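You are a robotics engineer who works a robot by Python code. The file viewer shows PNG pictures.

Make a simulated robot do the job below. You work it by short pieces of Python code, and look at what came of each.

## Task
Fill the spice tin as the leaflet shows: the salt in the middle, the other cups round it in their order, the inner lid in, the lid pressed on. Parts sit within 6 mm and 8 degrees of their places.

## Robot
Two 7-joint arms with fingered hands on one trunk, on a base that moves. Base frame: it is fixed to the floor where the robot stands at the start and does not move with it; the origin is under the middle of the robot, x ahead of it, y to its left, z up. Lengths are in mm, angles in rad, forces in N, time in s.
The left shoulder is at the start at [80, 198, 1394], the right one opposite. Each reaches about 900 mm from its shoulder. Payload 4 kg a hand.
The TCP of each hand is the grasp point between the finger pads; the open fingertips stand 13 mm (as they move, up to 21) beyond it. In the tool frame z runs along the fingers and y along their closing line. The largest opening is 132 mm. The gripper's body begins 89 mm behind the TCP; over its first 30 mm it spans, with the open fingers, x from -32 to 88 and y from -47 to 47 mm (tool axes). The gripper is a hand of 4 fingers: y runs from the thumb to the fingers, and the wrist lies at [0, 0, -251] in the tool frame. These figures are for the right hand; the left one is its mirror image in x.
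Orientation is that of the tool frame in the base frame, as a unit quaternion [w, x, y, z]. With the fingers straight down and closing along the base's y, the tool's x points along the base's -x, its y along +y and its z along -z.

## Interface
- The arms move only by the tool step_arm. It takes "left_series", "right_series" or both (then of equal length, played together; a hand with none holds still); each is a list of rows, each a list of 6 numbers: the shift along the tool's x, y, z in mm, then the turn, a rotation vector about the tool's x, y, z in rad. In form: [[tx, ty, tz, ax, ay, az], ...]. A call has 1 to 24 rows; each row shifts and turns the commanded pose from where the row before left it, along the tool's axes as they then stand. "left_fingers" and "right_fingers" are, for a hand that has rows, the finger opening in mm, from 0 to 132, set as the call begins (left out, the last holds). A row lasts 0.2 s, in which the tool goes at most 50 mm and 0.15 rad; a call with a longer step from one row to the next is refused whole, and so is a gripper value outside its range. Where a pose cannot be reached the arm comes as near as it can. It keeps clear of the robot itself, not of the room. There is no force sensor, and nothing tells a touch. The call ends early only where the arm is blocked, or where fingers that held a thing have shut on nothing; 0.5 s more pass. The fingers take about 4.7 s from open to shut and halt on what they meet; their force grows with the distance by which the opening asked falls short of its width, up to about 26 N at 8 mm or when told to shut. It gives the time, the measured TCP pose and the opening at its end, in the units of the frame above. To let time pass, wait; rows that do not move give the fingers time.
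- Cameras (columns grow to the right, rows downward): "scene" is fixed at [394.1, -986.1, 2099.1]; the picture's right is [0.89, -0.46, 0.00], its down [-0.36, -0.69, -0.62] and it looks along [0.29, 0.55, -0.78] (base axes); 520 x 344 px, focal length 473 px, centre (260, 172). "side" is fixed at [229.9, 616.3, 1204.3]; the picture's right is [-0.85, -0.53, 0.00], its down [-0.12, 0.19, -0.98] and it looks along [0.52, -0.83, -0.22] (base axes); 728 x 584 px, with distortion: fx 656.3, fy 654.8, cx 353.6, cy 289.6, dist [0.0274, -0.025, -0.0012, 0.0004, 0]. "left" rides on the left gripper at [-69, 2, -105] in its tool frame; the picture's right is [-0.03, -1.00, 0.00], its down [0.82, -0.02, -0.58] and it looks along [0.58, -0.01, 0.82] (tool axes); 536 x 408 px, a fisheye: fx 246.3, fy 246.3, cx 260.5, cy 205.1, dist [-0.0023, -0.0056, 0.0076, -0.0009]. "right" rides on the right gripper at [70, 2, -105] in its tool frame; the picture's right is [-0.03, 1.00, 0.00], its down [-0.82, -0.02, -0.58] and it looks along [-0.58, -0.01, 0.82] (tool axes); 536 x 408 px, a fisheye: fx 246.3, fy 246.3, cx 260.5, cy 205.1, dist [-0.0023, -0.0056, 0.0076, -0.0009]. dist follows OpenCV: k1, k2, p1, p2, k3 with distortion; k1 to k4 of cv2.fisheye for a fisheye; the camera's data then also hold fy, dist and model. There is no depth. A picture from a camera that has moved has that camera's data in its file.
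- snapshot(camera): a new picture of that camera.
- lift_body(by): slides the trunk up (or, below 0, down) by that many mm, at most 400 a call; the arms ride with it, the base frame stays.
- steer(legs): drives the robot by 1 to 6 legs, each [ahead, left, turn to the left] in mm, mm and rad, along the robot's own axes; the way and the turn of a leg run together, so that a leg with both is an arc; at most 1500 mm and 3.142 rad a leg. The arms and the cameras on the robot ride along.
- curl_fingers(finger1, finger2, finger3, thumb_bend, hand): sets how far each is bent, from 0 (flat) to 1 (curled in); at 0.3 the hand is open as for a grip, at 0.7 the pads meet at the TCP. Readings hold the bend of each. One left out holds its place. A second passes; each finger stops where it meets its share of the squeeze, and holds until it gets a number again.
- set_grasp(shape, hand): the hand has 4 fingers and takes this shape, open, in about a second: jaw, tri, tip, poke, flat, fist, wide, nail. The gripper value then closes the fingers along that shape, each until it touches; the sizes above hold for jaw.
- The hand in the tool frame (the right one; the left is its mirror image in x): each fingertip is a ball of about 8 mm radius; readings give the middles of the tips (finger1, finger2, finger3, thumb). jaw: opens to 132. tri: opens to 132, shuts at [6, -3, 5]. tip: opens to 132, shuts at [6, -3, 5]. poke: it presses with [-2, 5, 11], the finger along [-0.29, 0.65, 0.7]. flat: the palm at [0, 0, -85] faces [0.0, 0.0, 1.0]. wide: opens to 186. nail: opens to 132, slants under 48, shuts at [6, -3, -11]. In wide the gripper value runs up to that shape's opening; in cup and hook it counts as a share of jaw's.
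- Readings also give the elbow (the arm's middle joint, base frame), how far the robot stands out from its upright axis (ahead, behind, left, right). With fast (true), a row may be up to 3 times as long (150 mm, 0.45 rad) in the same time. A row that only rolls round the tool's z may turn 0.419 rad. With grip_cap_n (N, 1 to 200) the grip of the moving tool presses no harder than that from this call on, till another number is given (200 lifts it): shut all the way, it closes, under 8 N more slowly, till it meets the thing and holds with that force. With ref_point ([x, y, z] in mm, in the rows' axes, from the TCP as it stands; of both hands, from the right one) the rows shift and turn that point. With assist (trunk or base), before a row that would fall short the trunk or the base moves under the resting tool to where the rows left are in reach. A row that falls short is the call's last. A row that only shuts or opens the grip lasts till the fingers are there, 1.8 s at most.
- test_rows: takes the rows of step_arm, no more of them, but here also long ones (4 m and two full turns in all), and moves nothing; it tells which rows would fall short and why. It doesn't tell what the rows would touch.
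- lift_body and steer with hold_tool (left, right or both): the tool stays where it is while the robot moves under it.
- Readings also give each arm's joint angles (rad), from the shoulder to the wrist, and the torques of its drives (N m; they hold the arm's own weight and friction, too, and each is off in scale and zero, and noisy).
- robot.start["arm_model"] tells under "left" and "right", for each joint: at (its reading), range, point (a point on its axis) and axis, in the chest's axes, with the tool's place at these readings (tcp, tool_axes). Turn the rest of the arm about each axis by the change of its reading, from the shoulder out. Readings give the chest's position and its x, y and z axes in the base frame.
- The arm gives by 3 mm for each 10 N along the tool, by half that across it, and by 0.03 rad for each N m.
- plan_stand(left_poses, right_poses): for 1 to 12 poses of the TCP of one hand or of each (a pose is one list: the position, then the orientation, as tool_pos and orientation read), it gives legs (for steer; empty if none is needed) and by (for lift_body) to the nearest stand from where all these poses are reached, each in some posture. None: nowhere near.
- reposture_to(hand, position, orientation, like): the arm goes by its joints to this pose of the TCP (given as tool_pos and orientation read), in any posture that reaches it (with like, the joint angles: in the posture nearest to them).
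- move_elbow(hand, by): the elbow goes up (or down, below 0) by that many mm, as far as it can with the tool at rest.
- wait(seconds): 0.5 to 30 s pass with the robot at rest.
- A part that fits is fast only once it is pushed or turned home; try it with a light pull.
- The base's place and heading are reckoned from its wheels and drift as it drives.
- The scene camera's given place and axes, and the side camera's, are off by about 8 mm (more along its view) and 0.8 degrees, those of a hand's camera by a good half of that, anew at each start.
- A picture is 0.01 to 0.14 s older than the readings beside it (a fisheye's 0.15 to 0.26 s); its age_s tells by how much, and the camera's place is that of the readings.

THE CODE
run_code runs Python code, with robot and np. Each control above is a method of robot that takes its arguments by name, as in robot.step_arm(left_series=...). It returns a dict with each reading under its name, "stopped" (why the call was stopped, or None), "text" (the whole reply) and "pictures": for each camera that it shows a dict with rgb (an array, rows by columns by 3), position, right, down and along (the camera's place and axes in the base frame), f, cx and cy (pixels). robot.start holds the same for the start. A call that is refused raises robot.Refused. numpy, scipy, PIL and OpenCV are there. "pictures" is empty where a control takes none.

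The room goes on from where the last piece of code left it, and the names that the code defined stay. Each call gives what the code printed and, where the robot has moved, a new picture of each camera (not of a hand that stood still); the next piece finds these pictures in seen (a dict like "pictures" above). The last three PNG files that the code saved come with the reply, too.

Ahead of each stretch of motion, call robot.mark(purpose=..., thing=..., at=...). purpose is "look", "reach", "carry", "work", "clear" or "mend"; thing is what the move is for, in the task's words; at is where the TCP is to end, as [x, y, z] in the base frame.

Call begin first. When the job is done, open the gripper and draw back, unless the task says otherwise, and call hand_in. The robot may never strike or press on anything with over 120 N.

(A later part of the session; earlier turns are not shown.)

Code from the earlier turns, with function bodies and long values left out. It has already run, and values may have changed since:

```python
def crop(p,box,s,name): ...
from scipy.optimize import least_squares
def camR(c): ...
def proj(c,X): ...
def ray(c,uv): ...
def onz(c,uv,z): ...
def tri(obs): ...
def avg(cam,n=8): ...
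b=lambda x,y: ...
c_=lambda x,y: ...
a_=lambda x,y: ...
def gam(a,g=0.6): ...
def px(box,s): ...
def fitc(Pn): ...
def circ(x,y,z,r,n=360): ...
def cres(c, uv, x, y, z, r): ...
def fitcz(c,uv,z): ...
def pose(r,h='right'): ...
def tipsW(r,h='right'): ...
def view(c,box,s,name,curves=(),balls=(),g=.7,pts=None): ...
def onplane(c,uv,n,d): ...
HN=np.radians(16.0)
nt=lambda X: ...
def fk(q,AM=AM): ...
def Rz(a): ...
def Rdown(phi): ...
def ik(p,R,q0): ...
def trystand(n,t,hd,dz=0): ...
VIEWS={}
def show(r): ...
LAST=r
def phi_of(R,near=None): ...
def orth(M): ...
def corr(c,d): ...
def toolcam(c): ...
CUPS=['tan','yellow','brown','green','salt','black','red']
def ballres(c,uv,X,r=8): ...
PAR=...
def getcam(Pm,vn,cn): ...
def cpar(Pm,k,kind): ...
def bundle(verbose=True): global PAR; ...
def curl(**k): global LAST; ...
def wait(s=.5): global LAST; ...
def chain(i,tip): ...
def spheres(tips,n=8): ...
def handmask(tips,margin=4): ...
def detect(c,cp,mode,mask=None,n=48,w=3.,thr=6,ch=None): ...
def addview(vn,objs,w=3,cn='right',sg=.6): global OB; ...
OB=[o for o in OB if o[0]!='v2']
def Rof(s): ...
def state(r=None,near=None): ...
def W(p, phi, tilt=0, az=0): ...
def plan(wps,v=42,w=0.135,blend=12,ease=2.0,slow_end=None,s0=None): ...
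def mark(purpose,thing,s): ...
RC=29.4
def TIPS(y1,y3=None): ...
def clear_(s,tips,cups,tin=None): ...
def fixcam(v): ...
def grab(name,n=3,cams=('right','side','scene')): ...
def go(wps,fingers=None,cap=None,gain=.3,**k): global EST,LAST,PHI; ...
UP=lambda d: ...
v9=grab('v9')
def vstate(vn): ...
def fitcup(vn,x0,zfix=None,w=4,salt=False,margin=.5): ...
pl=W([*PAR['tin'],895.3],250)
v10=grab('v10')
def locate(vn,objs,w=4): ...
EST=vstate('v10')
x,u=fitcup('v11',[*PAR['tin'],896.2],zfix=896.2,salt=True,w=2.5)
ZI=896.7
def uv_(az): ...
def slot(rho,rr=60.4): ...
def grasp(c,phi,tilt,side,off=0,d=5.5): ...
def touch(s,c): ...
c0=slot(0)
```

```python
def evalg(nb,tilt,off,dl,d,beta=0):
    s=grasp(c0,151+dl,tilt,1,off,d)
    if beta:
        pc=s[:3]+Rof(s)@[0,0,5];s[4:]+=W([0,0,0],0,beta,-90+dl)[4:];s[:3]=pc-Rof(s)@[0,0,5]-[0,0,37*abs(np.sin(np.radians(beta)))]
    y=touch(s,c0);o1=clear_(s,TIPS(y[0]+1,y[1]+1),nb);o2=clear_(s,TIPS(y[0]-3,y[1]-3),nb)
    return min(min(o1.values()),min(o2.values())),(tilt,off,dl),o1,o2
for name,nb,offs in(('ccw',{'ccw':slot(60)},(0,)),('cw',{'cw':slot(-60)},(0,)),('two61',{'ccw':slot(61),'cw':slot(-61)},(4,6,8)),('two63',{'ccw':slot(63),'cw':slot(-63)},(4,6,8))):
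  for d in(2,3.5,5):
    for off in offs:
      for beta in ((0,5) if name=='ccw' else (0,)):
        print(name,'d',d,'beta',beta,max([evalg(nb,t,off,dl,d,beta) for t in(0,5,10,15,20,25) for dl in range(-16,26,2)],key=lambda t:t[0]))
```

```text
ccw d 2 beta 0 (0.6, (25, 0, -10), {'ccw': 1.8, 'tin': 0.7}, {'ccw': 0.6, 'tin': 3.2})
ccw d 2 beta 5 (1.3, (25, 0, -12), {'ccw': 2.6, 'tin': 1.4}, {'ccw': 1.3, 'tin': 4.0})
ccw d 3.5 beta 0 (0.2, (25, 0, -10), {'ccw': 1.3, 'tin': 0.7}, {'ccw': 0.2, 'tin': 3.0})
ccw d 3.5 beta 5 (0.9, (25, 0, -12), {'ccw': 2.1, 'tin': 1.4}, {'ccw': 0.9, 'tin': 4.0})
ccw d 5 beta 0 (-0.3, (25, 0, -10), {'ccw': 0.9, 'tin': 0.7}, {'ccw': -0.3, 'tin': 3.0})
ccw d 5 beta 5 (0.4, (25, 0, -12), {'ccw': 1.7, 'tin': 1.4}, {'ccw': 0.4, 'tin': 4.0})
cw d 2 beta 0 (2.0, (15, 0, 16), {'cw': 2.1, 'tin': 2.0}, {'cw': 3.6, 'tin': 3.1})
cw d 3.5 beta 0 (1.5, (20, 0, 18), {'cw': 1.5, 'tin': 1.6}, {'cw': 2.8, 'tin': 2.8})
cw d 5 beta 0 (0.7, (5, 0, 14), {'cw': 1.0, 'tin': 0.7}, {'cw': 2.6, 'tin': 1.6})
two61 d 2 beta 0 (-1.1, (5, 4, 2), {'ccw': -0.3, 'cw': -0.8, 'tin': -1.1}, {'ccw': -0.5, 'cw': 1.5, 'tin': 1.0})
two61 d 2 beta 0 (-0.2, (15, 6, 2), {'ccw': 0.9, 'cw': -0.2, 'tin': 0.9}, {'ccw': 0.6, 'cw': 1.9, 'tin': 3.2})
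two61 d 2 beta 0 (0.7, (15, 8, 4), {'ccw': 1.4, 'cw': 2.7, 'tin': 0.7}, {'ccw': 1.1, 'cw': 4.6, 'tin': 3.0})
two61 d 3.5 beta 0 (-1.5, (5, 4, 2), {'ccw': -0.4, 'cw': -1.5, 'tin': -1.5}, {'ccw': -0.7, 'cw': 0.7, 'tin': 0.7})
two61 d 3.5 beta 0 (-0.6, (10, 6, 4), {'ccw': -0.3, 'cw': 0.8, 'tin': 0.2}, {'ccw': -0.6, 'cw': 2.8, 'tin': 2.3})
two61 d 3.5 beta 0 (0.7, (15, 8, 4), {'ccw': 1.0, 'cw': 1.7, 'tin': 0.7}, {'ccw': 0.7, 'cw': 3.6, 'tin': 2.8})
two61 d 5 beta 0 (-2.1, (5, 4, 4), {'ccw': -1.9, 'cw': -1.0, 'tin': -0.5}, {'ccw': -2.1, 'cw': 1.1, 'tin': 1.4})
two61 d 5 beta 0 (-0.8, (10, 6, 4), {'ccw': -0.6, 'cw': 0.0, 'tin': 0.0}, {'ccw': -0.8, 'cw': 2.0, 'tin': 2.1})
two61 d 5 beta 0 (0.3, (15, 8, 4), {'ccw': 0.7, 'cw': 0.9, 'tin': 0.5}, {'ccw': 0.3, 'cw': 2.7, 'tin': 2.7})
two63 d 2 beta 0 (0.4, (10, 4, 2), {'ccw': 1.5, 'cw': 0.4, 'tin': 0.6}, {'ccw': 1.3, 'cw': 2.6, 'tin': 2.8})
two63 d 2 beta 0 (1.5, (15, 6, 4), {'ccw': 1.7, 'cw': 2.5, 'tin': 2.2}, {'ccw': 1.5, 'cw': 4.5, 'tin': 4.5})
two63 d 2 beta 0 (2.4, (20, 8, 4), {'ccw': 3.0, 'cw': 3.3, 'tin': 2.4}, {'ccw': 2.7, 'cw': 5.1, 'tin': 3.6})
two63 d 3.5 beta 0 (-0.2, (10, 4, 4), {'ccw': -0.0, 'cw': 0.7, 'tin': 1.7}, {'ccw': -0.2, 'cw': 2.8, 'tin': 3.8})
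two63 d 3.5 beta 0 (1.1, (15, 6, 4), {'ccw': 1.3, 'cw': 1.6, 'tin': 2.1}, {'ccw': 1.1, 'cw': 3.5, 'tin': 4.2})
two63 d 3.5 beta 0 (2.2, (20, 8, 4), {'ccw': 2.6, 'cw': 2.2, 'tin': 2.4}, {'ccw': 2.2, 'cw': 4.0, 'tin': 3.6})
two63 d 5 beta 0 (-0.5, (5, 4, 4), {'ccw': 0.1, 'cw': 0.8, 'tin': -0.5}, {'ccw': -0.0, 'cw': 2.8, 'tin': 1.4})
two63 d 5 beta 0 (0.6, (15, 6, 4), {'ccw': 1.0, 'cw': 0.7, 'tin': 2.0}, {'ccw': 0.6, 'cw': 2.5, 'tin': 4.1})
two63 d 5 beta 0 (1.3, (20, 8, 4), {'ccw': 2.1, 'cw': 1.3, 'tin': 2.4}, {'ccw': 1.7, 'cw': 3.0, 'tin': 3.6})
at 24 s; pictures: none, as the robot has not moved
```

```python
CZ=PAR['cupz'][0]
RHO={'brown':298.8,'tan':239.4,'black':180,'green':120.6,'red':61.2,'yellow':0}
LEFT=[k for k in CUPS if k!='salt'];IN=['salt_in']
def scene_(): return {**{k:(*PAR[k],CZ) for k in LEFT},**{k:(*PAR[k],ZI) for k in IN}}
def pathclear(wps,tips,skip=(),**k):
    rows,Q=plan(wps,s0=EST,**k);o={}
    for a,b in zip(Q[:-1],Q[1:]):
        for u in(.33,.66,1):
            for kk,v in clear_(a+(b-a)*u,tips,{n:x for n,x in scene_().items() if n not in skip}).items(): o[kk]=min(o.get(kk,999),v)
    return {k:v for k,v in o.items() if v<30}
EST=vstate('v11')
g=grasp([*PAR['brown'],CZ],278,15,-1,6,3.5)
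a=EST+UP(58);b_=g.copy();b_[2]=952
print(pathclear([a,b_,g],TIPS(41),blend=10))
mark('reach','brown spice cup',g)
go([a,b_,g],blend=10,slow_end=6)
wait(.5)
grab('b1');p=locate('b1',['tin','green','yellow','tan'])
x,u=fitcup('b1',[*PAR['brown'],CZ],zfix=CZ);print(PAR['brown'],vstate('b1')-g)
view(getcam(PAR,'b1','right'),(0,0,536,360),2,'a.png',pts=np.r_[p,u])
```

```text
{'brown': 7.2, 'green': 26.1, 'salt_in': 7.0, 'tin': 20.0}
11 rows; stopped None state [728.2 -65.4 895.7 278.1  -9.  -12.1] err [-1.06  1.1   0.43  0.13  0.07 -0.16] q [0.185, -0.503, 0.904, 1.381, 2.154, 2.122, -0.496] chest [225.1, -171.2, 1398.2]
 tips [[17.6, 41.3, 4.9], [-18.2, -22.0, -43.8], [-18.1, -41.3, 4.5], [17.5, 29.1, -38.0]] [0.5, 1.0, 0.5, 1.0]
[728.5, -65.3, 895.7]  tips [[17.6, 41.3, 4.9], [-18.2, -22.0, -43.8], [-18.1, -41.3, 4.5], [17.5, 29.1, -38.0]] [0.5, 1.0, 0.5, 1.0] 29.7 26.9
  d [ 0.14 -0.42  0.12 -0.72 -0.03 -0.15] [('tin', 24), ('green', 22), ('green', 18), ('yellow', 16), ('yellow', 12)] mad 0.18 vstate [729.15 -65.24 895.1  278.1   -9.05 -12.07]
  cup [725.59 -63.84 893.95] 29 38 mad 0.15
[725.499 -63.665] [-0.111  1.258 -0.179  0.095 -0.023 -0.087]
at 27 s; pictures: scene, right, side, a.png
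```

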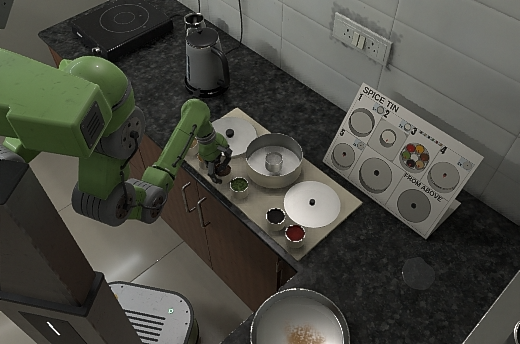

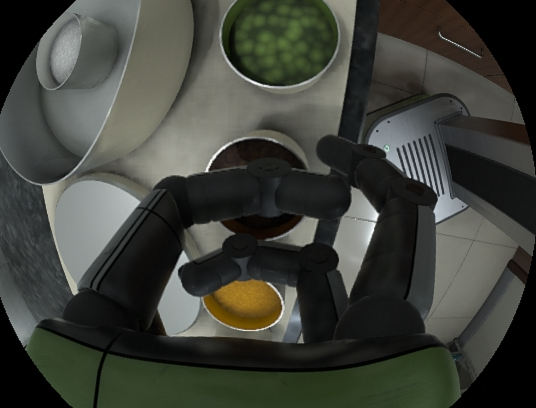

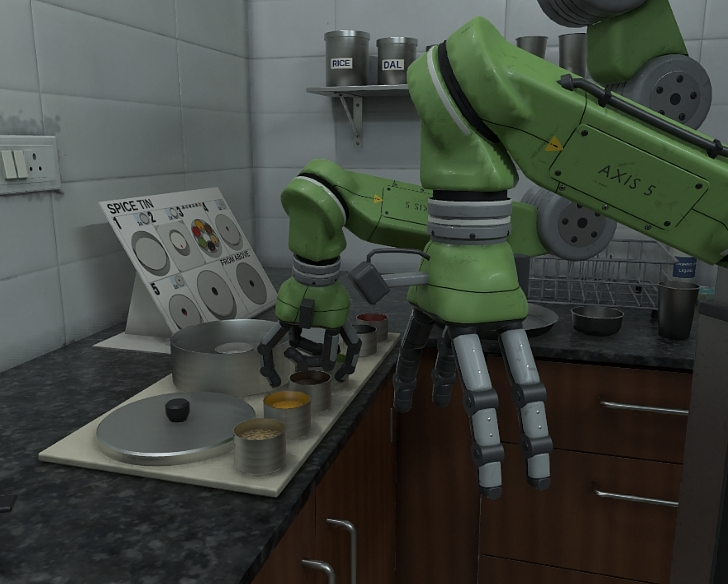

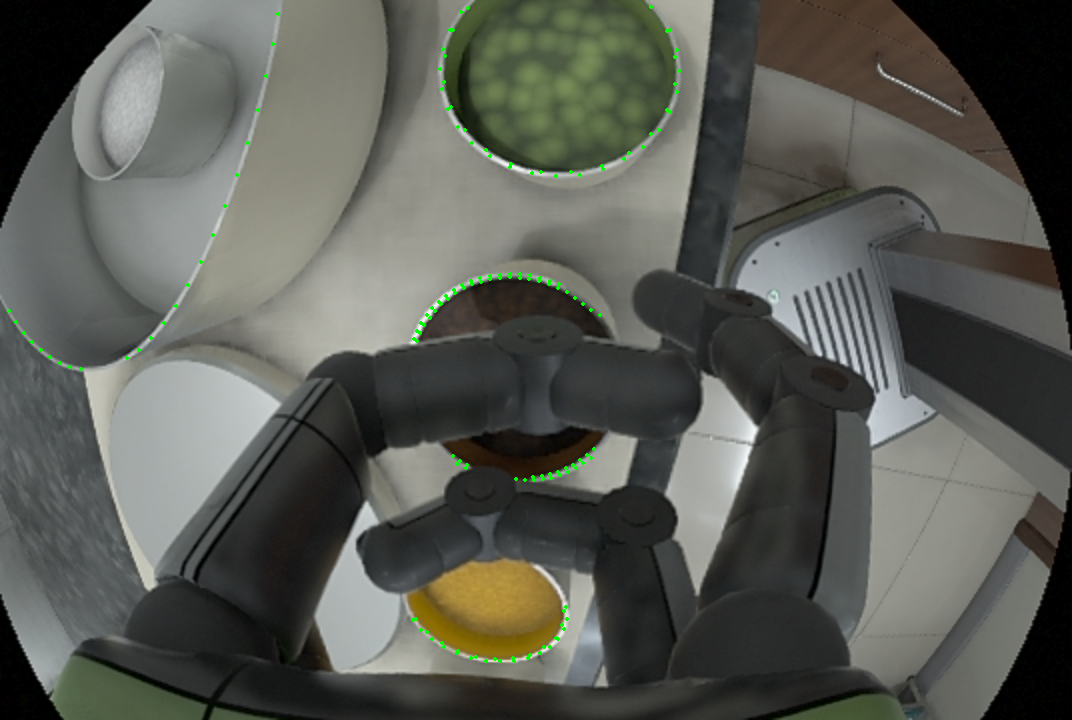

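```python
EST=vstate('b1')
curl(finger1=0.61,finger3=0.61)
grab('b2');locate('b2',['tin','green','yellow','tan'])
x,u=fitcup('b2',[*PAR['brown'],CZ],zfix=CZ);s=vstate('b2');REL=Rof(s).T@(x-s[:3]);print(REL)
LEFT.remove('brown');EST=s
mark('carry','brown spice cup',slot(RHO['brown']))
go([EST+UP(30)],v=18)
wait(.5)
v=grab('b3');locate('b3',['tin','green','yellow','tan'])
s=vstate('b3');xp=s[:3]+Rof(s)@REL
x,u2=fitcup('b3',xp,zfix=xp[2]);print(x-xp)
def showcup(vn,x,name,cam='side',h=42,s=8):
    c=corr(VIEWS[vn][cam],PAR[cam]);u0=proj(c,x-[0,0,15])[0].astype(int)
    view(c,(u0[0]-h,u0[1]-h,u0[0]+h,u0[1]+h),s,name,curves=[circ(*x,29.3,n=40),circ(*(x-[0,0,40.5]),28.5,n=40)])
showcup('b3',xp,'b.png')
view(getcam(PAR,'b3','right'),(180,100,340,250),5,'a.png',pts=u,curves=[circ(*(xp-[0,0,40.5]),28.5,n=60)])
```

```text
None [729.9, -65.9, 896.6]  tips [[18.0, 27.6, 7.1], [-18.2, -22.0, -43.8], [-18.0, -26.8, 6.9], [17.5, 29.1, -38.0]] [0.58, 1.0, 0.58, 1.0] 29.8 28.1
  d [ 1.46  0.29  0.35 -0.4   0.36 -0.6 ] [('tin', 24), ('green', 22), ('green', 18), ('yellow', 16), ('yellow', 12)] mad 0.18 vstate [729.12 -65.35 896.08 278.09  -8.98 -12.11]
  cup [726.24 -63.69 893.95] 34 35 mad 0.13
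[-3.072  2.167  1.203]
4 rows; stopped None state [729.4 -65.3 924.5 278.1  -9.  -12.1] err [ 0.28  0.05 -1.58  0.04  0.02 -0.03] q [0.188, -0.534, 0.995, 1.393, 2.084, 2.231, -0.583] chest [225.6, -171.0, 1398.2]
 tips [[17.9, 26.1, 7.0], [-18.2, -22.0, -43.8], [-18.0, -26.8, 6.9], [17.5, 29.1, -38.0]] [0.58, 1.0, 0.58, 1.0]
[729.2, -65.5, 924.5]  tips [[17.9, 26.1, 7.0], [-18.2, -22.0, -43.8], [-18.0, -26.8, 6.9], [17.5, 29.1, -38.0]] [0.58, 1.0, 0.58, 1.0] 29.8 29.8
  d [-0.43  0.03 -0.13 -0.5   2.69 -0.21] [('tin', 33), ('green', 25), ('green', 24), ('yellow', 7), ('yellow', 5), ('tan', 11), ('tan', 8)] mad 0.11 vstate [730.32 -65.54 925.59 278.05  -8.98 -12.16]
  cup [727.43 -64.01 923.45] 33 34 mad 0.25
[-0.013 -0.128 -0.006]
at 30 s; pictures: scene, right, side, b.png, a.png
```

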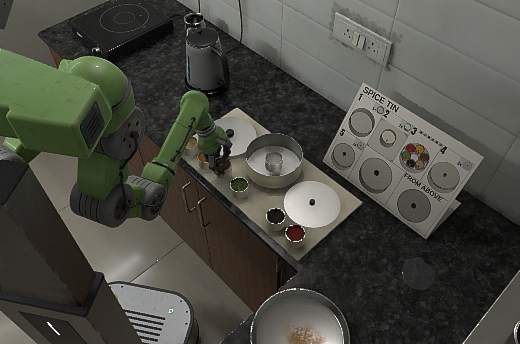

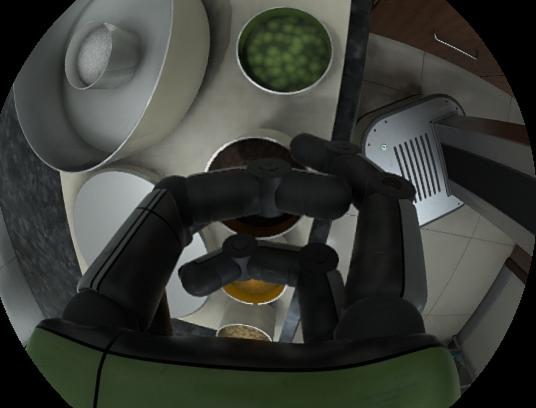

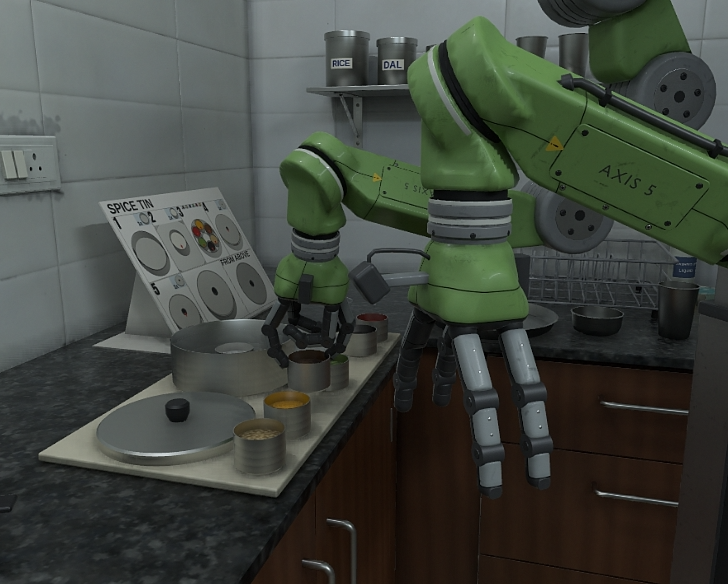

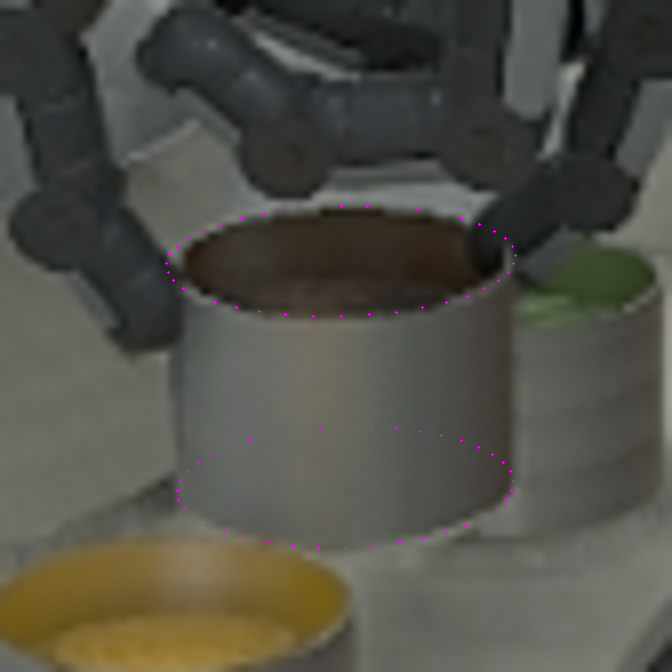

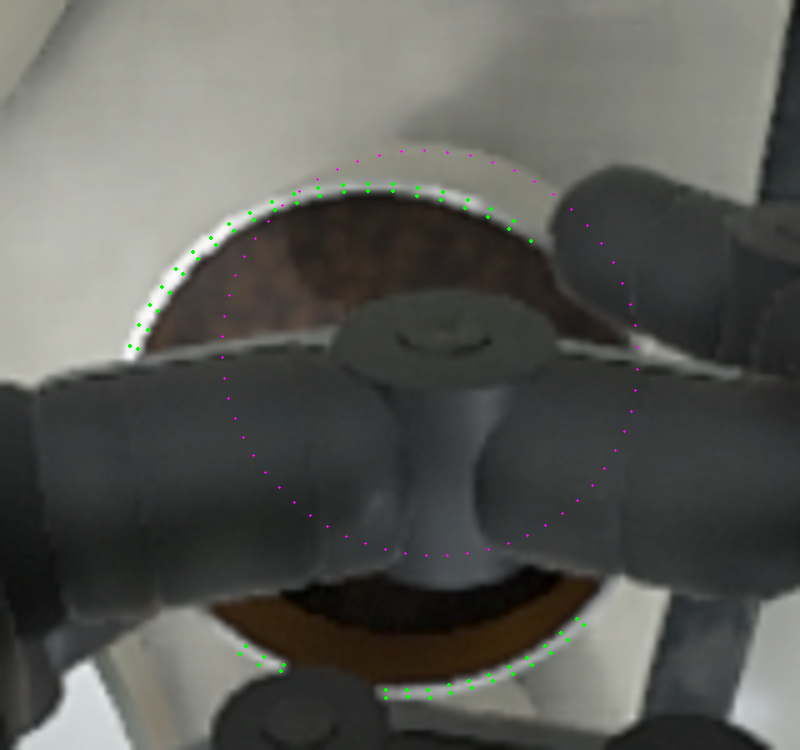

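```python
def placepose(c,g,phi):
    s=g.copy();d=np.radians(phi-g[3]);s[3]=phi;s[4:]=Rz(d)[:2,:2]@g[4:];s[:3]=c-Rof(s)@REL;return s
IW=lambda rho,d:np.r_[-d*uv_(rho),0,0,0]
rho=RHO['brown'];pl=placepose(slot(rho,60.6),g,278)
print(clear_(pl,TIPS(35),scene_()))
a=EST.copy();a[2]=982
go([a,pl+UP(83)+IW(rho,6),pl+UP(48)+IW(rho,1.5)],v=36,blend=10,slow_end=7)
wait(.5)
v=grab('b4');p=locate('b4',['tin','salt_in','green','black','red'])
s=vstate('b4');xp=s[:3]+Rof(s)@REL
x,u2=fitcup('b4',xp,zfix=xp[2]);print(x-xp)
def polar(x,tin=None):
    d=np.array(x[:2])-(PAR['tin'] if tin is None else tin);return round(float(np.hypot(*d)),2),round(float(np.degrees(np.arctan2(d[1],d[0])-HN)%360),2)
print(polar(x))
showcup('b4',xp,'b.png')
view(getcam(PAR,'b4','right'),(0,0,536,360),2.4,'a.png',pts=np.r_[p,u],curves=[circ(*(xp-[0,0,40.5]),28.5,n=60),circ(*cpar(PAR,'salt_in','mid'),n=60)])
```

```text
{'tan': 280.4, 'yellow': 207.9, 'green': 115.6, 'black': 125.8, 'red': 181.3, 'salt_in': 23.0, 'tin': 4.0}
12 rows; stopped None state [ 940.  -144.3  947.4  278.1   -9.   -12.1] err [-0.21 -0.12  0.57  0.13  0.07 -0.16] q [0.611, 0.105, 0.799, 0.906, 2.264, 2.014, -0.846] chest [227.8, -172.7, 1397.7]
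 tips [[17.9, 26.1, 7.0], [-18.2, -22.0, -43.8], [-18.0, -26.8, 6.9], [17.5, 29.1, -38.0]] [0.58, 1.0, 0.58, 1.0]
[939.9, -144.3, 947.4]  tips [[17.9, 26.1, 7.0], [-18.2, -22.0, -43.8], [-18.0, -26.8, 6.9], [17.5, 29.1, -38.0]] [0.58, 1.0, 0.58, 1.0] 29.8 33.7
  d [ 0.38 -0.35 -0.27 -3.47 -1.01 -0.17] [('tin', 18), ('green', 13), ('green', 13), ('black', 8), ('black', 16)] mad 0.22 vstate [ 940.55 -143.88  947.25  278.14   -9.23  -12.03]
  cup [ 937.65 -142.37  945.1 ] 29 34 mad 0.31
[-0.023 -0.138 -0.005]
(59.22, 299.12)
at 34 s; pictures: scene, right, side, b.png, a.png
```

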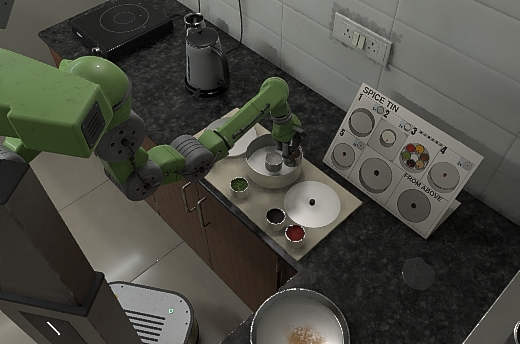

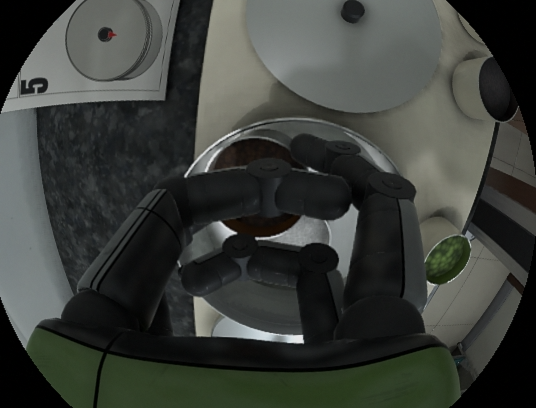

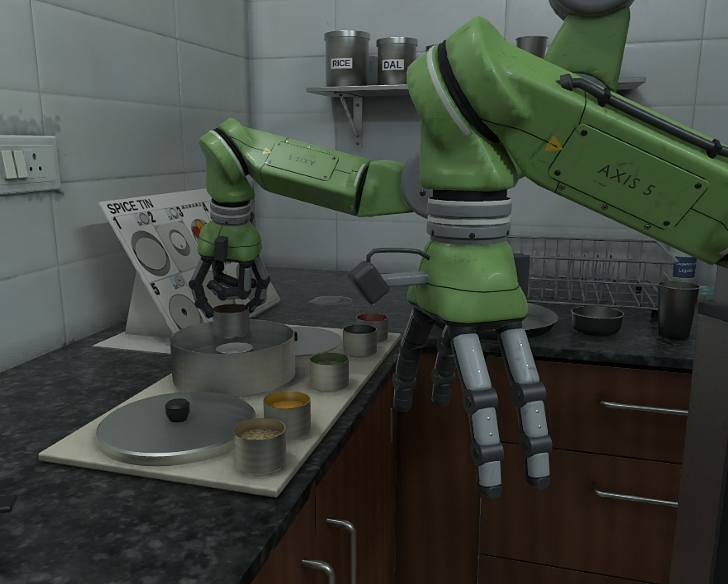

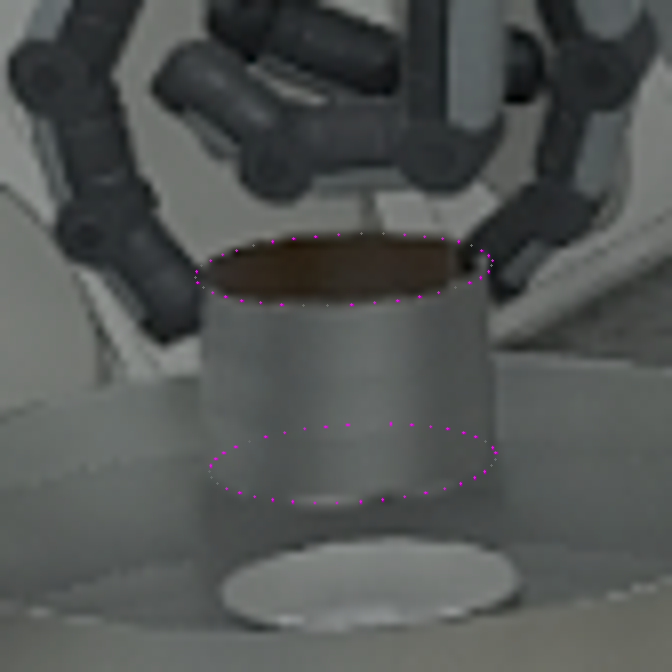

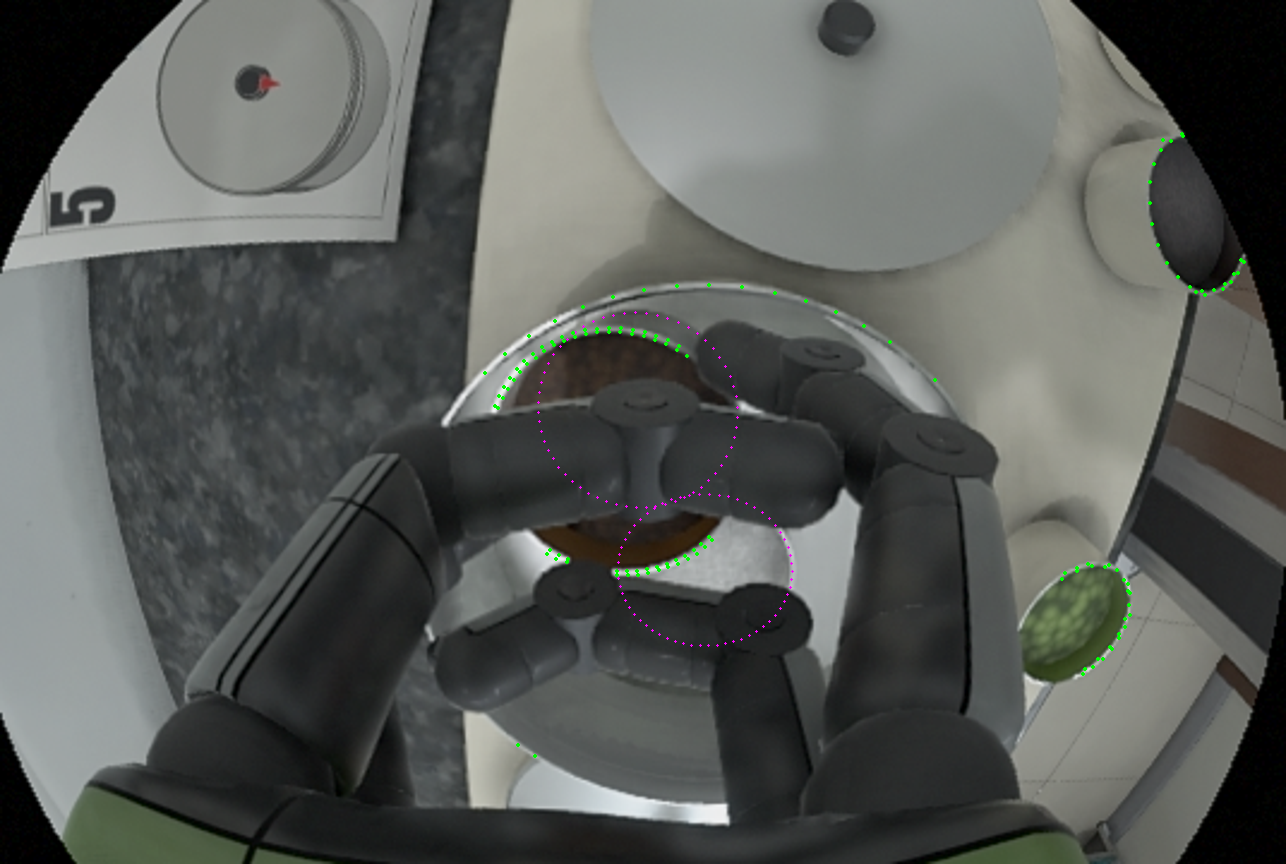

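```python
EST=vstate('b4');pl=placepose(slot(rho,60.1),g,278)
print(LAST['right_joint torques'])
go([pl+UP(40)+IW(rho,.3),pl+UP(-.3)],v=11,blend=2,slow_end=2.5)
wait(.5);print(LAST['right_joint torques'])
v=grab('b5');p=locate('b5',['tin','green','black'])
s=vstate('b5');xp=s[:3]+Rof(s)@REL
x,u2=fitcup('b5',xp,zfix=xp[2]);print(x-xp,polar(x))
view(getcam(PAR,'b5','right'),(100,60,440,340),3.4,'a.png',pts=np.r_[p,u],curves=[circ(*(xp-[0,0,40.5]),28.5,n=60),circ(*cpar(PAR,'salt_in','mid'),n=60)])
if abs(x[2]-ZI)<1.5 and np.linalg.norm(x-xp)<1:
    mark('clear','brown spice cup',pl+UP(50))
    curl(finger1=0.53,finger3=0.53)
    v=grab('b6');p=locate('b6',['tin','green','black']);x,u2=fitcup('b6',xp,zfix=ZI);print(polar(x))
    view(getcam(PAR,'b6','right'),(100,60,440,340),3.4,'b.png',pts=np.r_[p,u2],curves=[circ(*(x-[0,0,40.5]),28.5,n=60),circ(*cpar(PAR,'salt_in','mid'),n=60)])
```

```text
[-0.19, 14.72, 12.45, 6.38, -0.22, -0.31, 0.11]
8 rows; stopped None state [ 941.2 -145.3  898.6  278.1   -9.   -12.1] err [ 0.29 -0.41  0.07  0.13  0.07 -0.16] q [0.613, 0.136, 0.672, 0.885, 2.349, 1.852, -0.744] chest [227.3, -172.6, 1397.8]
 tips [[17.9, 26.1, 7.0], [-18.2, -22.0, -43.8], [-18.0, -26.8, 6.9], [17.5, 29.1, -38.0]] [0.58, 1.0, 0.58, 1.0]
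[941.1, -145.2, 898.6]  tips [[17.9, 26.1, 7.0], [-18.2, -22.0, -43.8], [-18.0, -26.8, 6.9], [17.5, 29.1, -38.0]] [0.58, 1.0, 0.58, 1.0] 29.8 36.2
[-0.35, 12.99, 10.75, 5.47, -0.01, -0.09, 0.1]
  d [ 0.44 -0.09  0.52 -0.09 -0.33  1.23] [('tin', 16), ('green', 16), ('green', 15)] mad 0.13 vstate [ 940.55 -145.26  898.87  278.16   -8.96  -12.15]
  cup [ 937.79 -143.69  896.74] 30 35 mad 0.22
[ 0.121 -0.083  0.003] (60.26, 298.33)
None [941.6, -144.1, 898.0]  tips [[17.9, 37.6, 6.6], [-18.2, -22.0, -43.8], [-18.1, -37.2, 4.6], [17.5, 29.1, -38.0]] [0.52, 1.0, 0.52, 1.0] 29.7 37.1
  d [ 0.63 -0.18  0.73 -0.24 -0.48  1.39] [('tin', 13), ('green', 19), ('green', 14)] mad 0.10 vstate [ 940.6  -145.15  897.82  278.21   -9.01  -12.07]
  cup [ 937.91 -143.45  896.7 ] 36 38 mad 0.24
(60.17, 298.57)
at 37 s; pictures: scene, right, side, a.png, b.png
```

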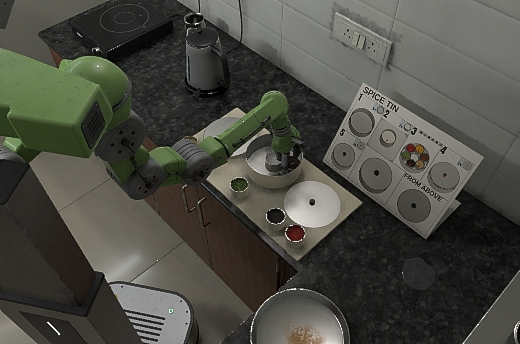

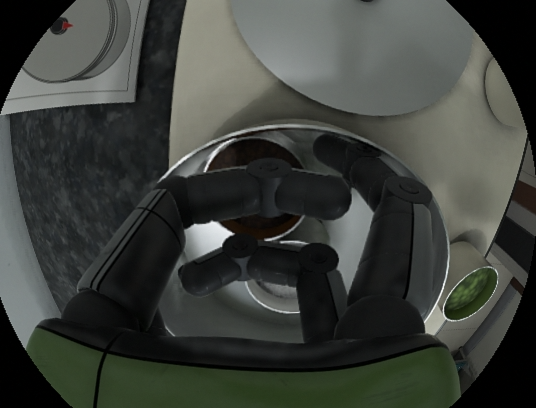

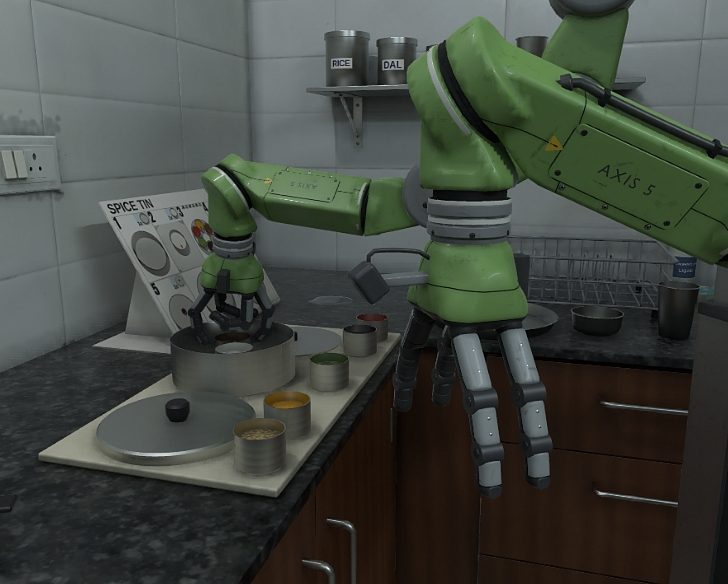

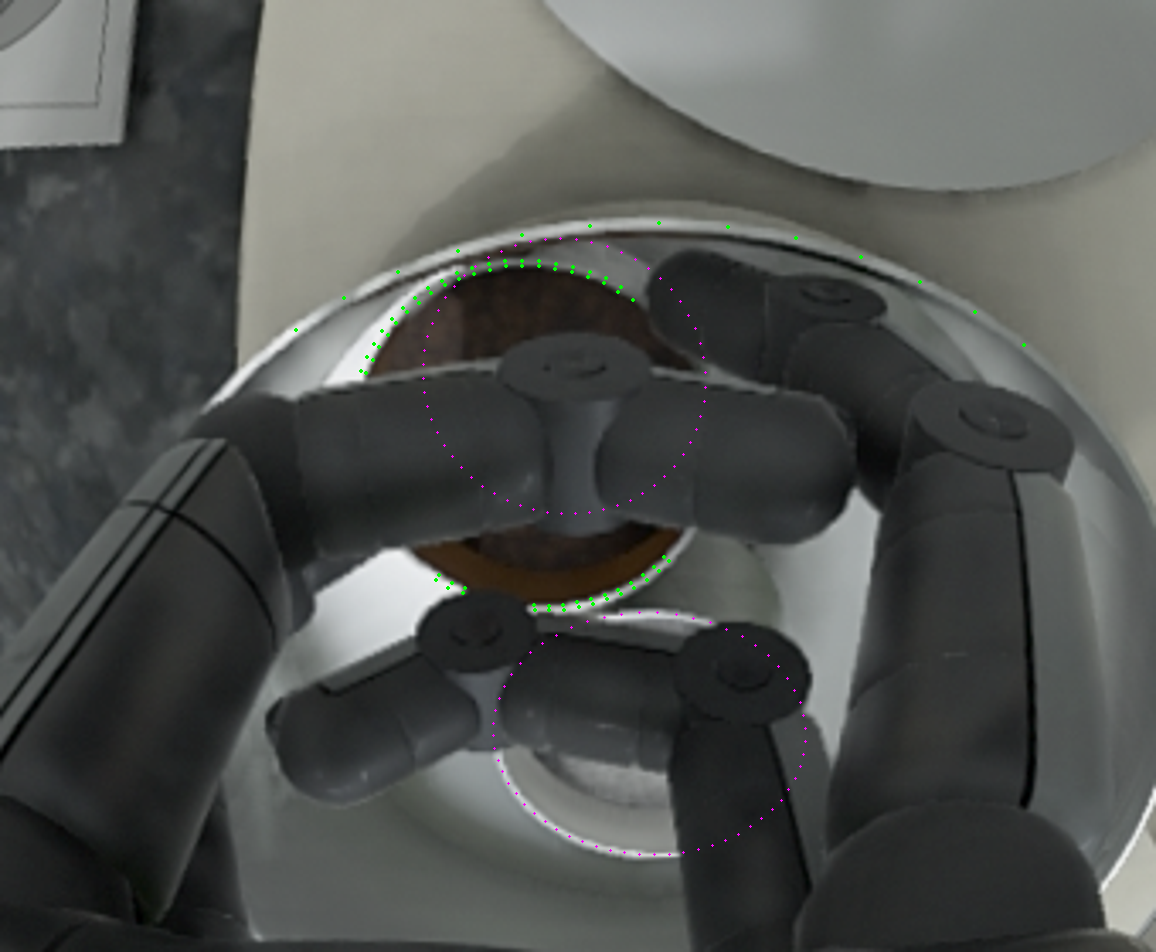

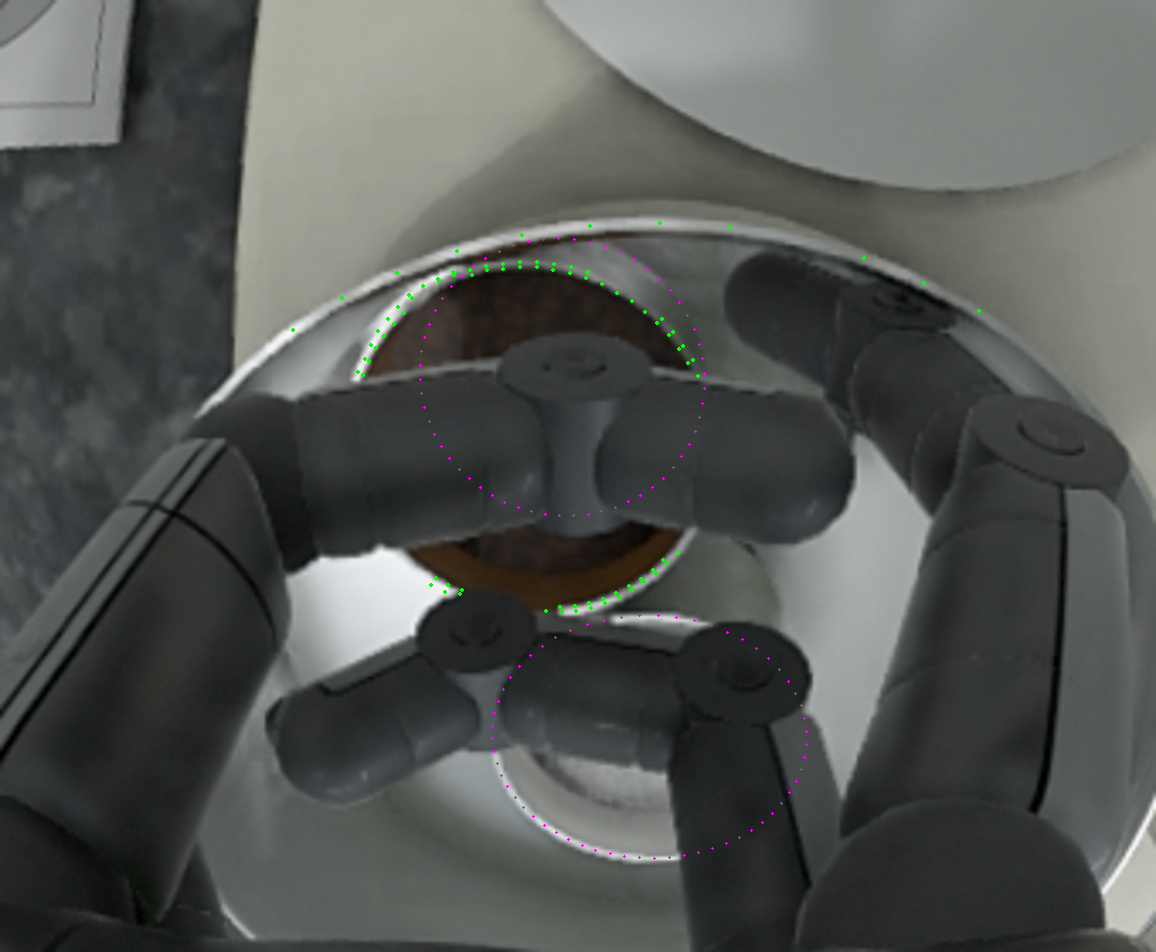

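```python
PAR['brown_in']=x[:2].copy();IN.append('brown_in');EST=vstate('b6')
def evalg(nb,tilt,off,dl,d,yo=35.5):
    s=grasp(c0,151+dl,tilt,1,off,d);o1=clear_(s,TIPS(yo),nb);T=TIPS(27.3);T[0][2]=T[2][2]=6;o2=clear_(s,T,nb)
    return min(min(o1.values()),min(o2.values())),(tilt,off,dl),o1,o2
for off in(4.5,6,7.5):
    for t in (12,15,18,21):
        print(max([evalg({'ccw':slot(59.4)},t,off,dl,3.5) for dl in range(-12,8)],key=lambda t:t[0]))
for off in(6,7.5,9):
    for t in (12,15,18,21):
        print(max([evalg({'ccw':slot(61.3),'cw':slot(-61.3)},t,off,dl,3.5) for dl in range(-4,8)],key=lambda t:t[0]))
```

```text
(-1.6, (12, 4.5, 0), {'ccw': -0.4, 'tin': -1.6}, {'ccw': -1.4, 'tin': 3.1})
(-1.2, (15, 4.5, -1), {'ccw': 0.2, 'tin': -1.2}, {'ccw': -1.1, 'tin': 3.5})
(-0.8, (18, 4.5, -2), {'ccw': 0.6, 'tin': -0.8}, {'ccw': -0.8, 'tin': 4.0})
(-0.6, (21, 4.5, -3), {'ccw': 1.0, 'tin': -0.5}, {'ccw': -0.6, 'tin': 4.4})
(-1.5, (12, 6, 2), {'ccw': -0.4, 'tin': -1.5}, {'ccw': -1.3, 'tin': 3.1})
(-1.1, (15, 6, 1), {'ccw': 0.1, 'tin': -1.1}, {'ccw': -0.9, 'tin': 3.6})
(-0.7, (18, 6, 0), {'ccw': 0.6, 'tin': -0.7}, {'ccw': -0.7, 'tin': 4.0})
(-0.4, (21, 6, -1), {'ccw': 1.0, 'tin': -0.4}, {'ccw': -0.4, 'tin': 4.5})
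(-1.5, (12, 7.5, 4), {'ccw': -0.4, 'tin': -1.5}, {'ccw': -1.1, 'tin': 3.0})
(-1.1, (15, 7.5, 3), {'ccw': 0.1, 'tin': -1.1}, {'ccw': -0.8, 'tin': 3.5})
(-0.6, (18, 7.5, 2), {'ccw': 0.5, 'tin': -0.6}, {'ccw': -0.6, 'tin': 4.0})
(-0.3, (21, 7.5, 1), {'ccw': 1.0, 'tin': -0.3}, {'ccw': -0.3, 'tin': 4.5})
(-0.4, (12, 6, 4), {'ccw': 0.1, 'cw': -0.4, 'tin': -0.3}, {'ccw': -0.4, 'cw': 3.5, 'tin': 4.3})
(-0.9, (15, 6, 4), {'ccw': -0.1, 'cw': -0.9, 'tin': 0.8}, {'ccw': -0.7, 'cw': 2.9, 'tin': 5.1})
(-1.5, (18, 6, 4), {'ccw': -0.4, 'cw': -1.5, 'tin': 1.9}, {'ccw': -1.0, 'cw': 2.3, 'tin': 5.1})
(-1.9, (21, 6, 5), {'ccw': -1.3, 'cw': -1.4, 'tin': 3.5}, {'ccw': -1.9, 'cw': 2.2, 'tin': 4.6})
(-0.3, (12, 7.5, 6), {'ccw': 0.0, 'cw': 2.1, 'tin': -0.2}, {'ccw': -0.3, 'cw': 5.7, 'tin': 2.9})
(-0.1, (15, 7.5, 5), {'ccw': 0.5, 'cw': 0.9, 'tin': 0.2}, {'ccw': -0.1, 'cw': 4.6, 'tin': 3.3})
(-0.3, (18, 7.5, 4), {'ccw': 1.0, 'cw': -0.3, 'tin': 0.6}, {'ccw': 0.2, 'cw': 3.4, 'tin': 3.7})
(-0.7, (21, 7.5, 5), {'ccw': -0.0, 'cw': -0.3, 'tin': 2.3}, {'ccw': -0.7, 'cw': 3.2, 'tin': 3.3})
(-0.9, (12, 9, 7), {'ccw': 0.7, 'cw': 4.0, 'tin': -0.9}, {'ccw': 0.3, 'cw': 7.5, 'tin': 1.2})
(-0.0, (15, 9, 7), {'ccw': 0.4, 'cw': 3.4, 'tin': 0.3}, {'ccw': -0.0, 'cw': 6.7, 'tin': 1.2})
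(0.3, (18, 9, 6), {'ccw': 0.9, 'cw': 2.1, 'tin': 0.7}, {'ccw': 0.3, 'cw': 5.5, 'tin': 1.6})
(0.6, (21, 9, 5), {'ccw': 1.3, 'cw': 0.8, 'tin': 1.0}, {'ccw': 0.6, 'cw': 4.2, 'tin': 2.0})
at 37 s; pictures: none, as the robot has not moved
```

```python
def reach(k,phi,tilt,side,off,rho_prev,yo=37,d=3.5):
    global g,EST
    g=grasp([*PAR[k],CZ],phi,tilt,side,off,d)
    a0=EST+UP(14)+IW(rho_prev,.5);a=EST+UP(56)+IW(rho_prev,4);b_=g.copy();b_[2]=954
    wps=[a0,a,b_,g];print(pathclear(wps,TIPS(yo),blend=8))
    mark('reach',k+' spice cup',g)
    go(wps,blend=8,slow_end=5,ease=3)
    wait(.5)
    vn=k+'1';grab(vn);p=locate(vn,['tin']+[c for c in LEFT])
    x,u=fitcup(vn,[*PAR[k],CZ],zfix=CZ);EST=vstate(vn)
    az=phi+29+(0 if side>0 else 180);pc=EST[:3]+Rof(EST)@[0,0,5]
    print('off %.2f along %.2f depth %.2f'%((x-pc)@uv_(az),(x-pc)@uv_(phi-61),(x-pc)[2]),'touch',touch(EST,x))
    view(getcam(PAR,vn,'right'),(0,0,536,360),2,'a.png',pts=np.r_[p,u])
reach('tan',235,18,-1,6,RHO['brown'])
```

```text
{'tan': 3.9, 'salt_in': 25.4, 'brown_in': 3.5, 'tin': 3.8}
17 rows; stopped None state [680.6  94.6 898.1 234.6 -17.7  -2.8] err [ 2.98 -0.06  2.9  -0.37 -0.01  0.29] q [-0.152, 0.117, 0.668, 0.904, 1.953, 2.491, 0.349] chest [226.4, -171.3, 1399.3]
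 tips [[18.1, 36.4, 6.2], [-18.2, -22.0, -43.8], [-18.1, -36.3, 4.8], [17.5, 29.1, -38.0]] [0.53, 1.0, 0.53, 1.0]
[680.3, 94.3, 897.8]  tips [[18.1, 36.4, 6.2], [-18.2, -22.0, -43.8], [-18.1, -36.3, 4.8], [17.5, 29.1, -38.0]] [0.53, 1.0, 0.53, 1.0] 29.6 42.2
  d [-0.3   0.22  0.7  -0.03  0.51 -1.41] [('tin', 6), ('tan', 9), ('tan', 7), ('yellow', 18), ('yellow', 24)] mad 0.27 vstate [680.93  95.13 897.71 234.6  -17.64  -2.76]
  cup [676.6   98.92 893.95] 31 41 mad 0.40
off 6.02 along 3.58 depth 1.00 touch [36.673342660489766, 28.384236358339134]
at 42 s; pictures: scene, right, side, a.png
```

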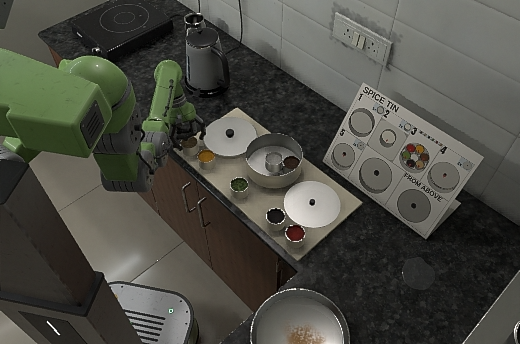

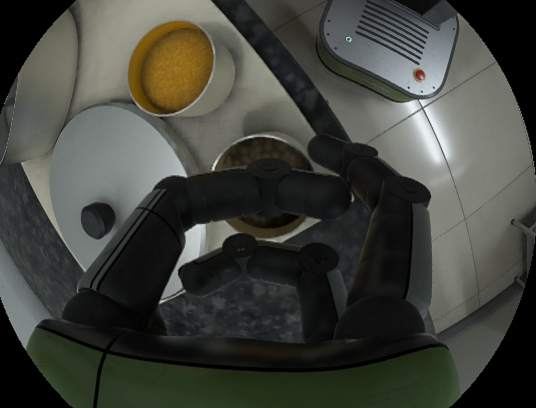

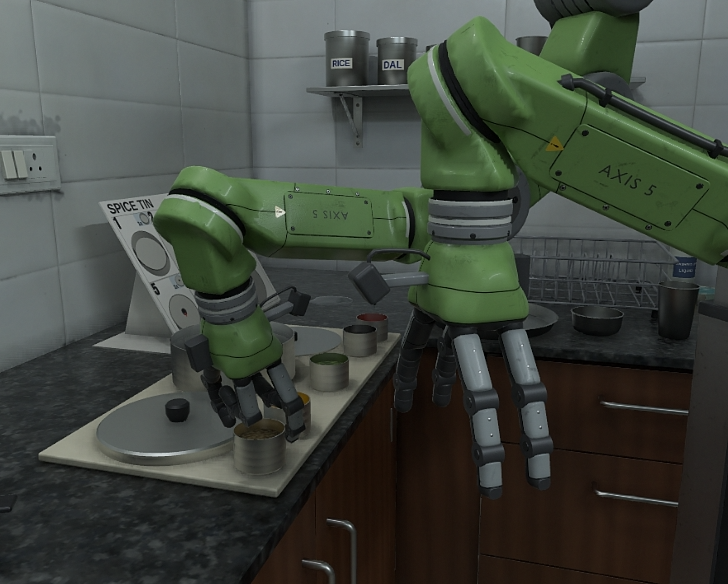

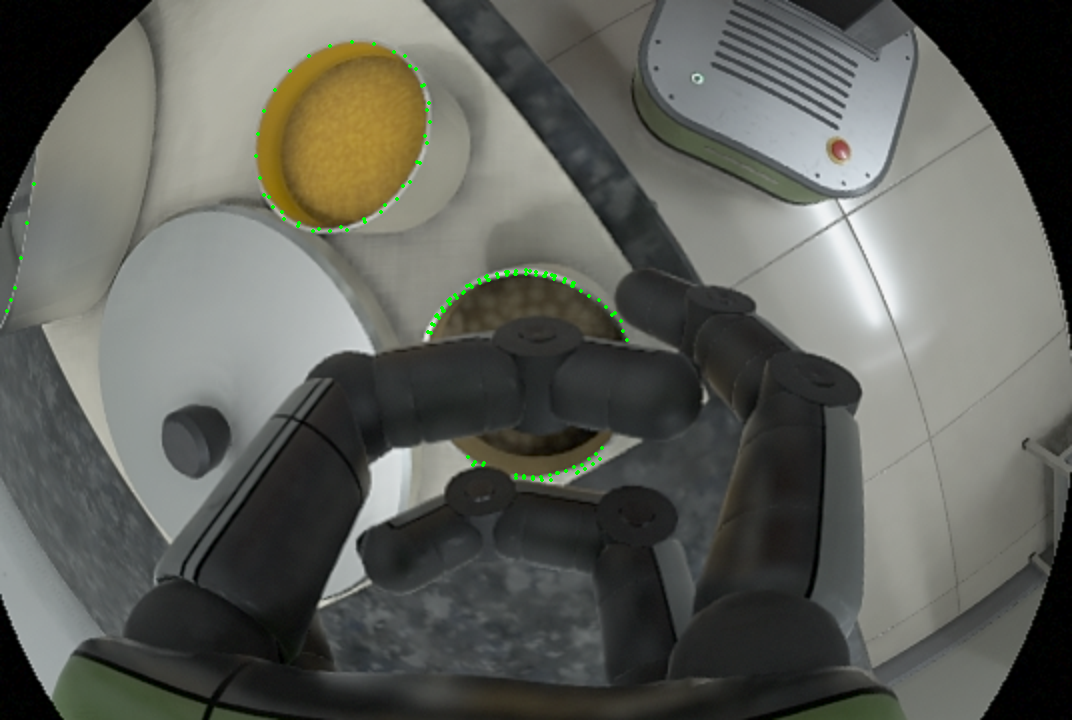

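```python
def pick(k,side):
    global EST,REL,UPICK,GP,AX
    curl(finger1=0.61,finger3=0.61)
    vn=k+'2';grab(vn);locate(vn,['tin']+[c for c in LEFT if c!=k])
    x,UPICK=fitcup(vn,[*PAR[k],CZ],zfix=CZ);EST=vstate(vn);REL=Rof(EST).T@(x-EST[:3]);GP=EST.copy()
    phi=EST[3];az=phi+29+(0 if side>0 else 180);T=np.array(LAST['right_fingertips']);pc=EST[:3]+Rof(EST)@((T[0]+T[2])/2)
    print('REL',REL,'off %.2f along %.2f depth %.2f'%((x-pc)@uv_(az),(x-pc)@uv_(phi-61),(x-pc)[2]))
    assert 23<T[0,1]<33 and 23<-T[2,1]<33 and (x-pc)[2]>2.5
    LEFT.remove(k)
def inspect(k,vn,name='a.png',box=(0,0,536,360),sc=2.4):
    global EST
    grab(vn);p=locate(vn,['tin']+IN+LEFT);EST=s=vstate(vn);xp=s[:3]+Rof(s)@REL
    x,u2=fitcup(vn,xp,zfix=xp[2]);print('slip',x-xp,'polar',polar(x),'torques',LAST['right_joint torques'])
    print({n:round(float(np.hypot(*(x[:2]-PAR[n]))),2) for n in IN})
    view(getcam(PAR,vn,'right'),box,sc,name,pts=np.r_[p,UPICK],curves=[circ(*(xp-[0,0,40.5]),28.5,n=60)]+[circ(*cpar(PAR,n,'mid'),n=40) for n in IN+['tin']])
    return x,xp
def carry(k,phi,tan=2.,rr=60.3,inw=1.3):
    global pl
    rho=RHO[k];pl=placepose(slot(rho,rr),GP,phi);T=np.array(LAST['right_fingertips'])
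    print('at place',clear_(pl,T,{n:(*PAR[n],ZI) for n in IN}),'open',clear_(pl,TIPS(34.5),{n:(*PAR[n],ZI) for n in IN}))
    a=EST.copy();a[2]=984
    mark('carry',k+' spice cup',pl)
    go([a,pl+UP(84)+IW(rho,7)+IW(rho+90,tan),pl+UP(66)+IW(rho,5)+IW(rho+90,tan),pl+UP(50)+IW(rho,inw+1)+IW(rho+90,tan)],v=36,blend=9,slow_end=6)
    wait(.5)
    x,xp=inspect(k,k+'3');showcup(k+'3',xp,'b.png')
go([g],v=4)
pick('tan',-1)
carry('tan',RHO['tan']-29-3)
```

```text
3 rows; stopped None state [676.4  95.5 896.  235.4 -17.9  -2.9] err [-1.22  0.84  0.8   0.37 -0.15  0.2 ] q [-0.161, 0.099, 0.695, 0.885, 1.97, 2.471, 0.365] chest [226.3, -171.3, 1399.3]
 tips [[18.1, 36.4, 6.2], [-18.2, -22.0, -43.8], [-18.1, -36.3, 4.8], [17.5, 29.1, -38.0]] [0.53, 1.0, 0.53, 1.0]
None [675.0, 95.6, 895.8]  tips [[17.9, 26.7, 6.0], [-18.2, -22.0, -43.8], [-17.9, -27.9, 7.1], [17.5, 29.1, -38.0]] [0.58, 1.0, 0.57, 1.0] 29.7 44.2
  d [-0.63 -0.07  0.35  0.14  0.69  0.18] [('tin', 6), ('yellow', 18), ('yellow', 24)] mad 0.12 vstate [676.93  95.35 895.81 235.16 -17.66  -3.11]
  cup [676.73  98.15 893.95] 24 33 mad 0.22
REL [-2.977  1.301  0.912] off 5.09 along 0.21 depth 4.28
at place {'salt_in': 21.1, 'brown_in': -0.3, 'tin': 3.4} open {'salt_in': 21.1, 'brown_in': 0.9, 'tin': -0.5}
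16 rows; stopped None state [ 877.8 -156.8  948.4  207.7  -17.     5.2] err [-0.19  1.98 -0.16  0.33  0.11 -0.26] q [0.576, 0.164, 0.803, 0.792, 1.89, 2.496, 0.066] chest [228.3, -170.6, 1398.3]
 tips [[17.9, 26.7, 6.0], [-18.2, -22.0, -43.8], [-17.8, -28.2, 6.0], [17.5, 29.1, -38.0]] [0.58, 1.0, 0.58, 1.0]
[877.7, -156.9, 948.1]  tips [[17.9, 26.7, 6.0], [-18.2, -22.0, -43.8], [-17.8, -28.2, 6.0], [17.5, 29.1, -38.0]] [0.58, 1.0, 0.58, 1.0] 29.7 49.3
  d [ 0.58 -0.27 -0.16 -1.92  1.29 -1.38] [('tin', 22), ('yellow', 23), ('yellow', 18), ('green', 24), ('green', 24), ('black', 3), ('black', 3)] mad 0.19 vstate [ 876.9  -157.88  948.12  207.5   -17.08    5.32]
  cup [ 877.85 -155.17  946.26] 26 32 mad 0.27
slip [-0.179  0.135 -0.001] polar (57.42, 235.91) torques [-0.28, 14.83, 12.29, 6.02, -0.27, -0.12, 0.1]
{'salt_in': 57.26, 'brown_in': 61.19}
at 49 s; pictures: scene, right, side, a.png, b.png
```

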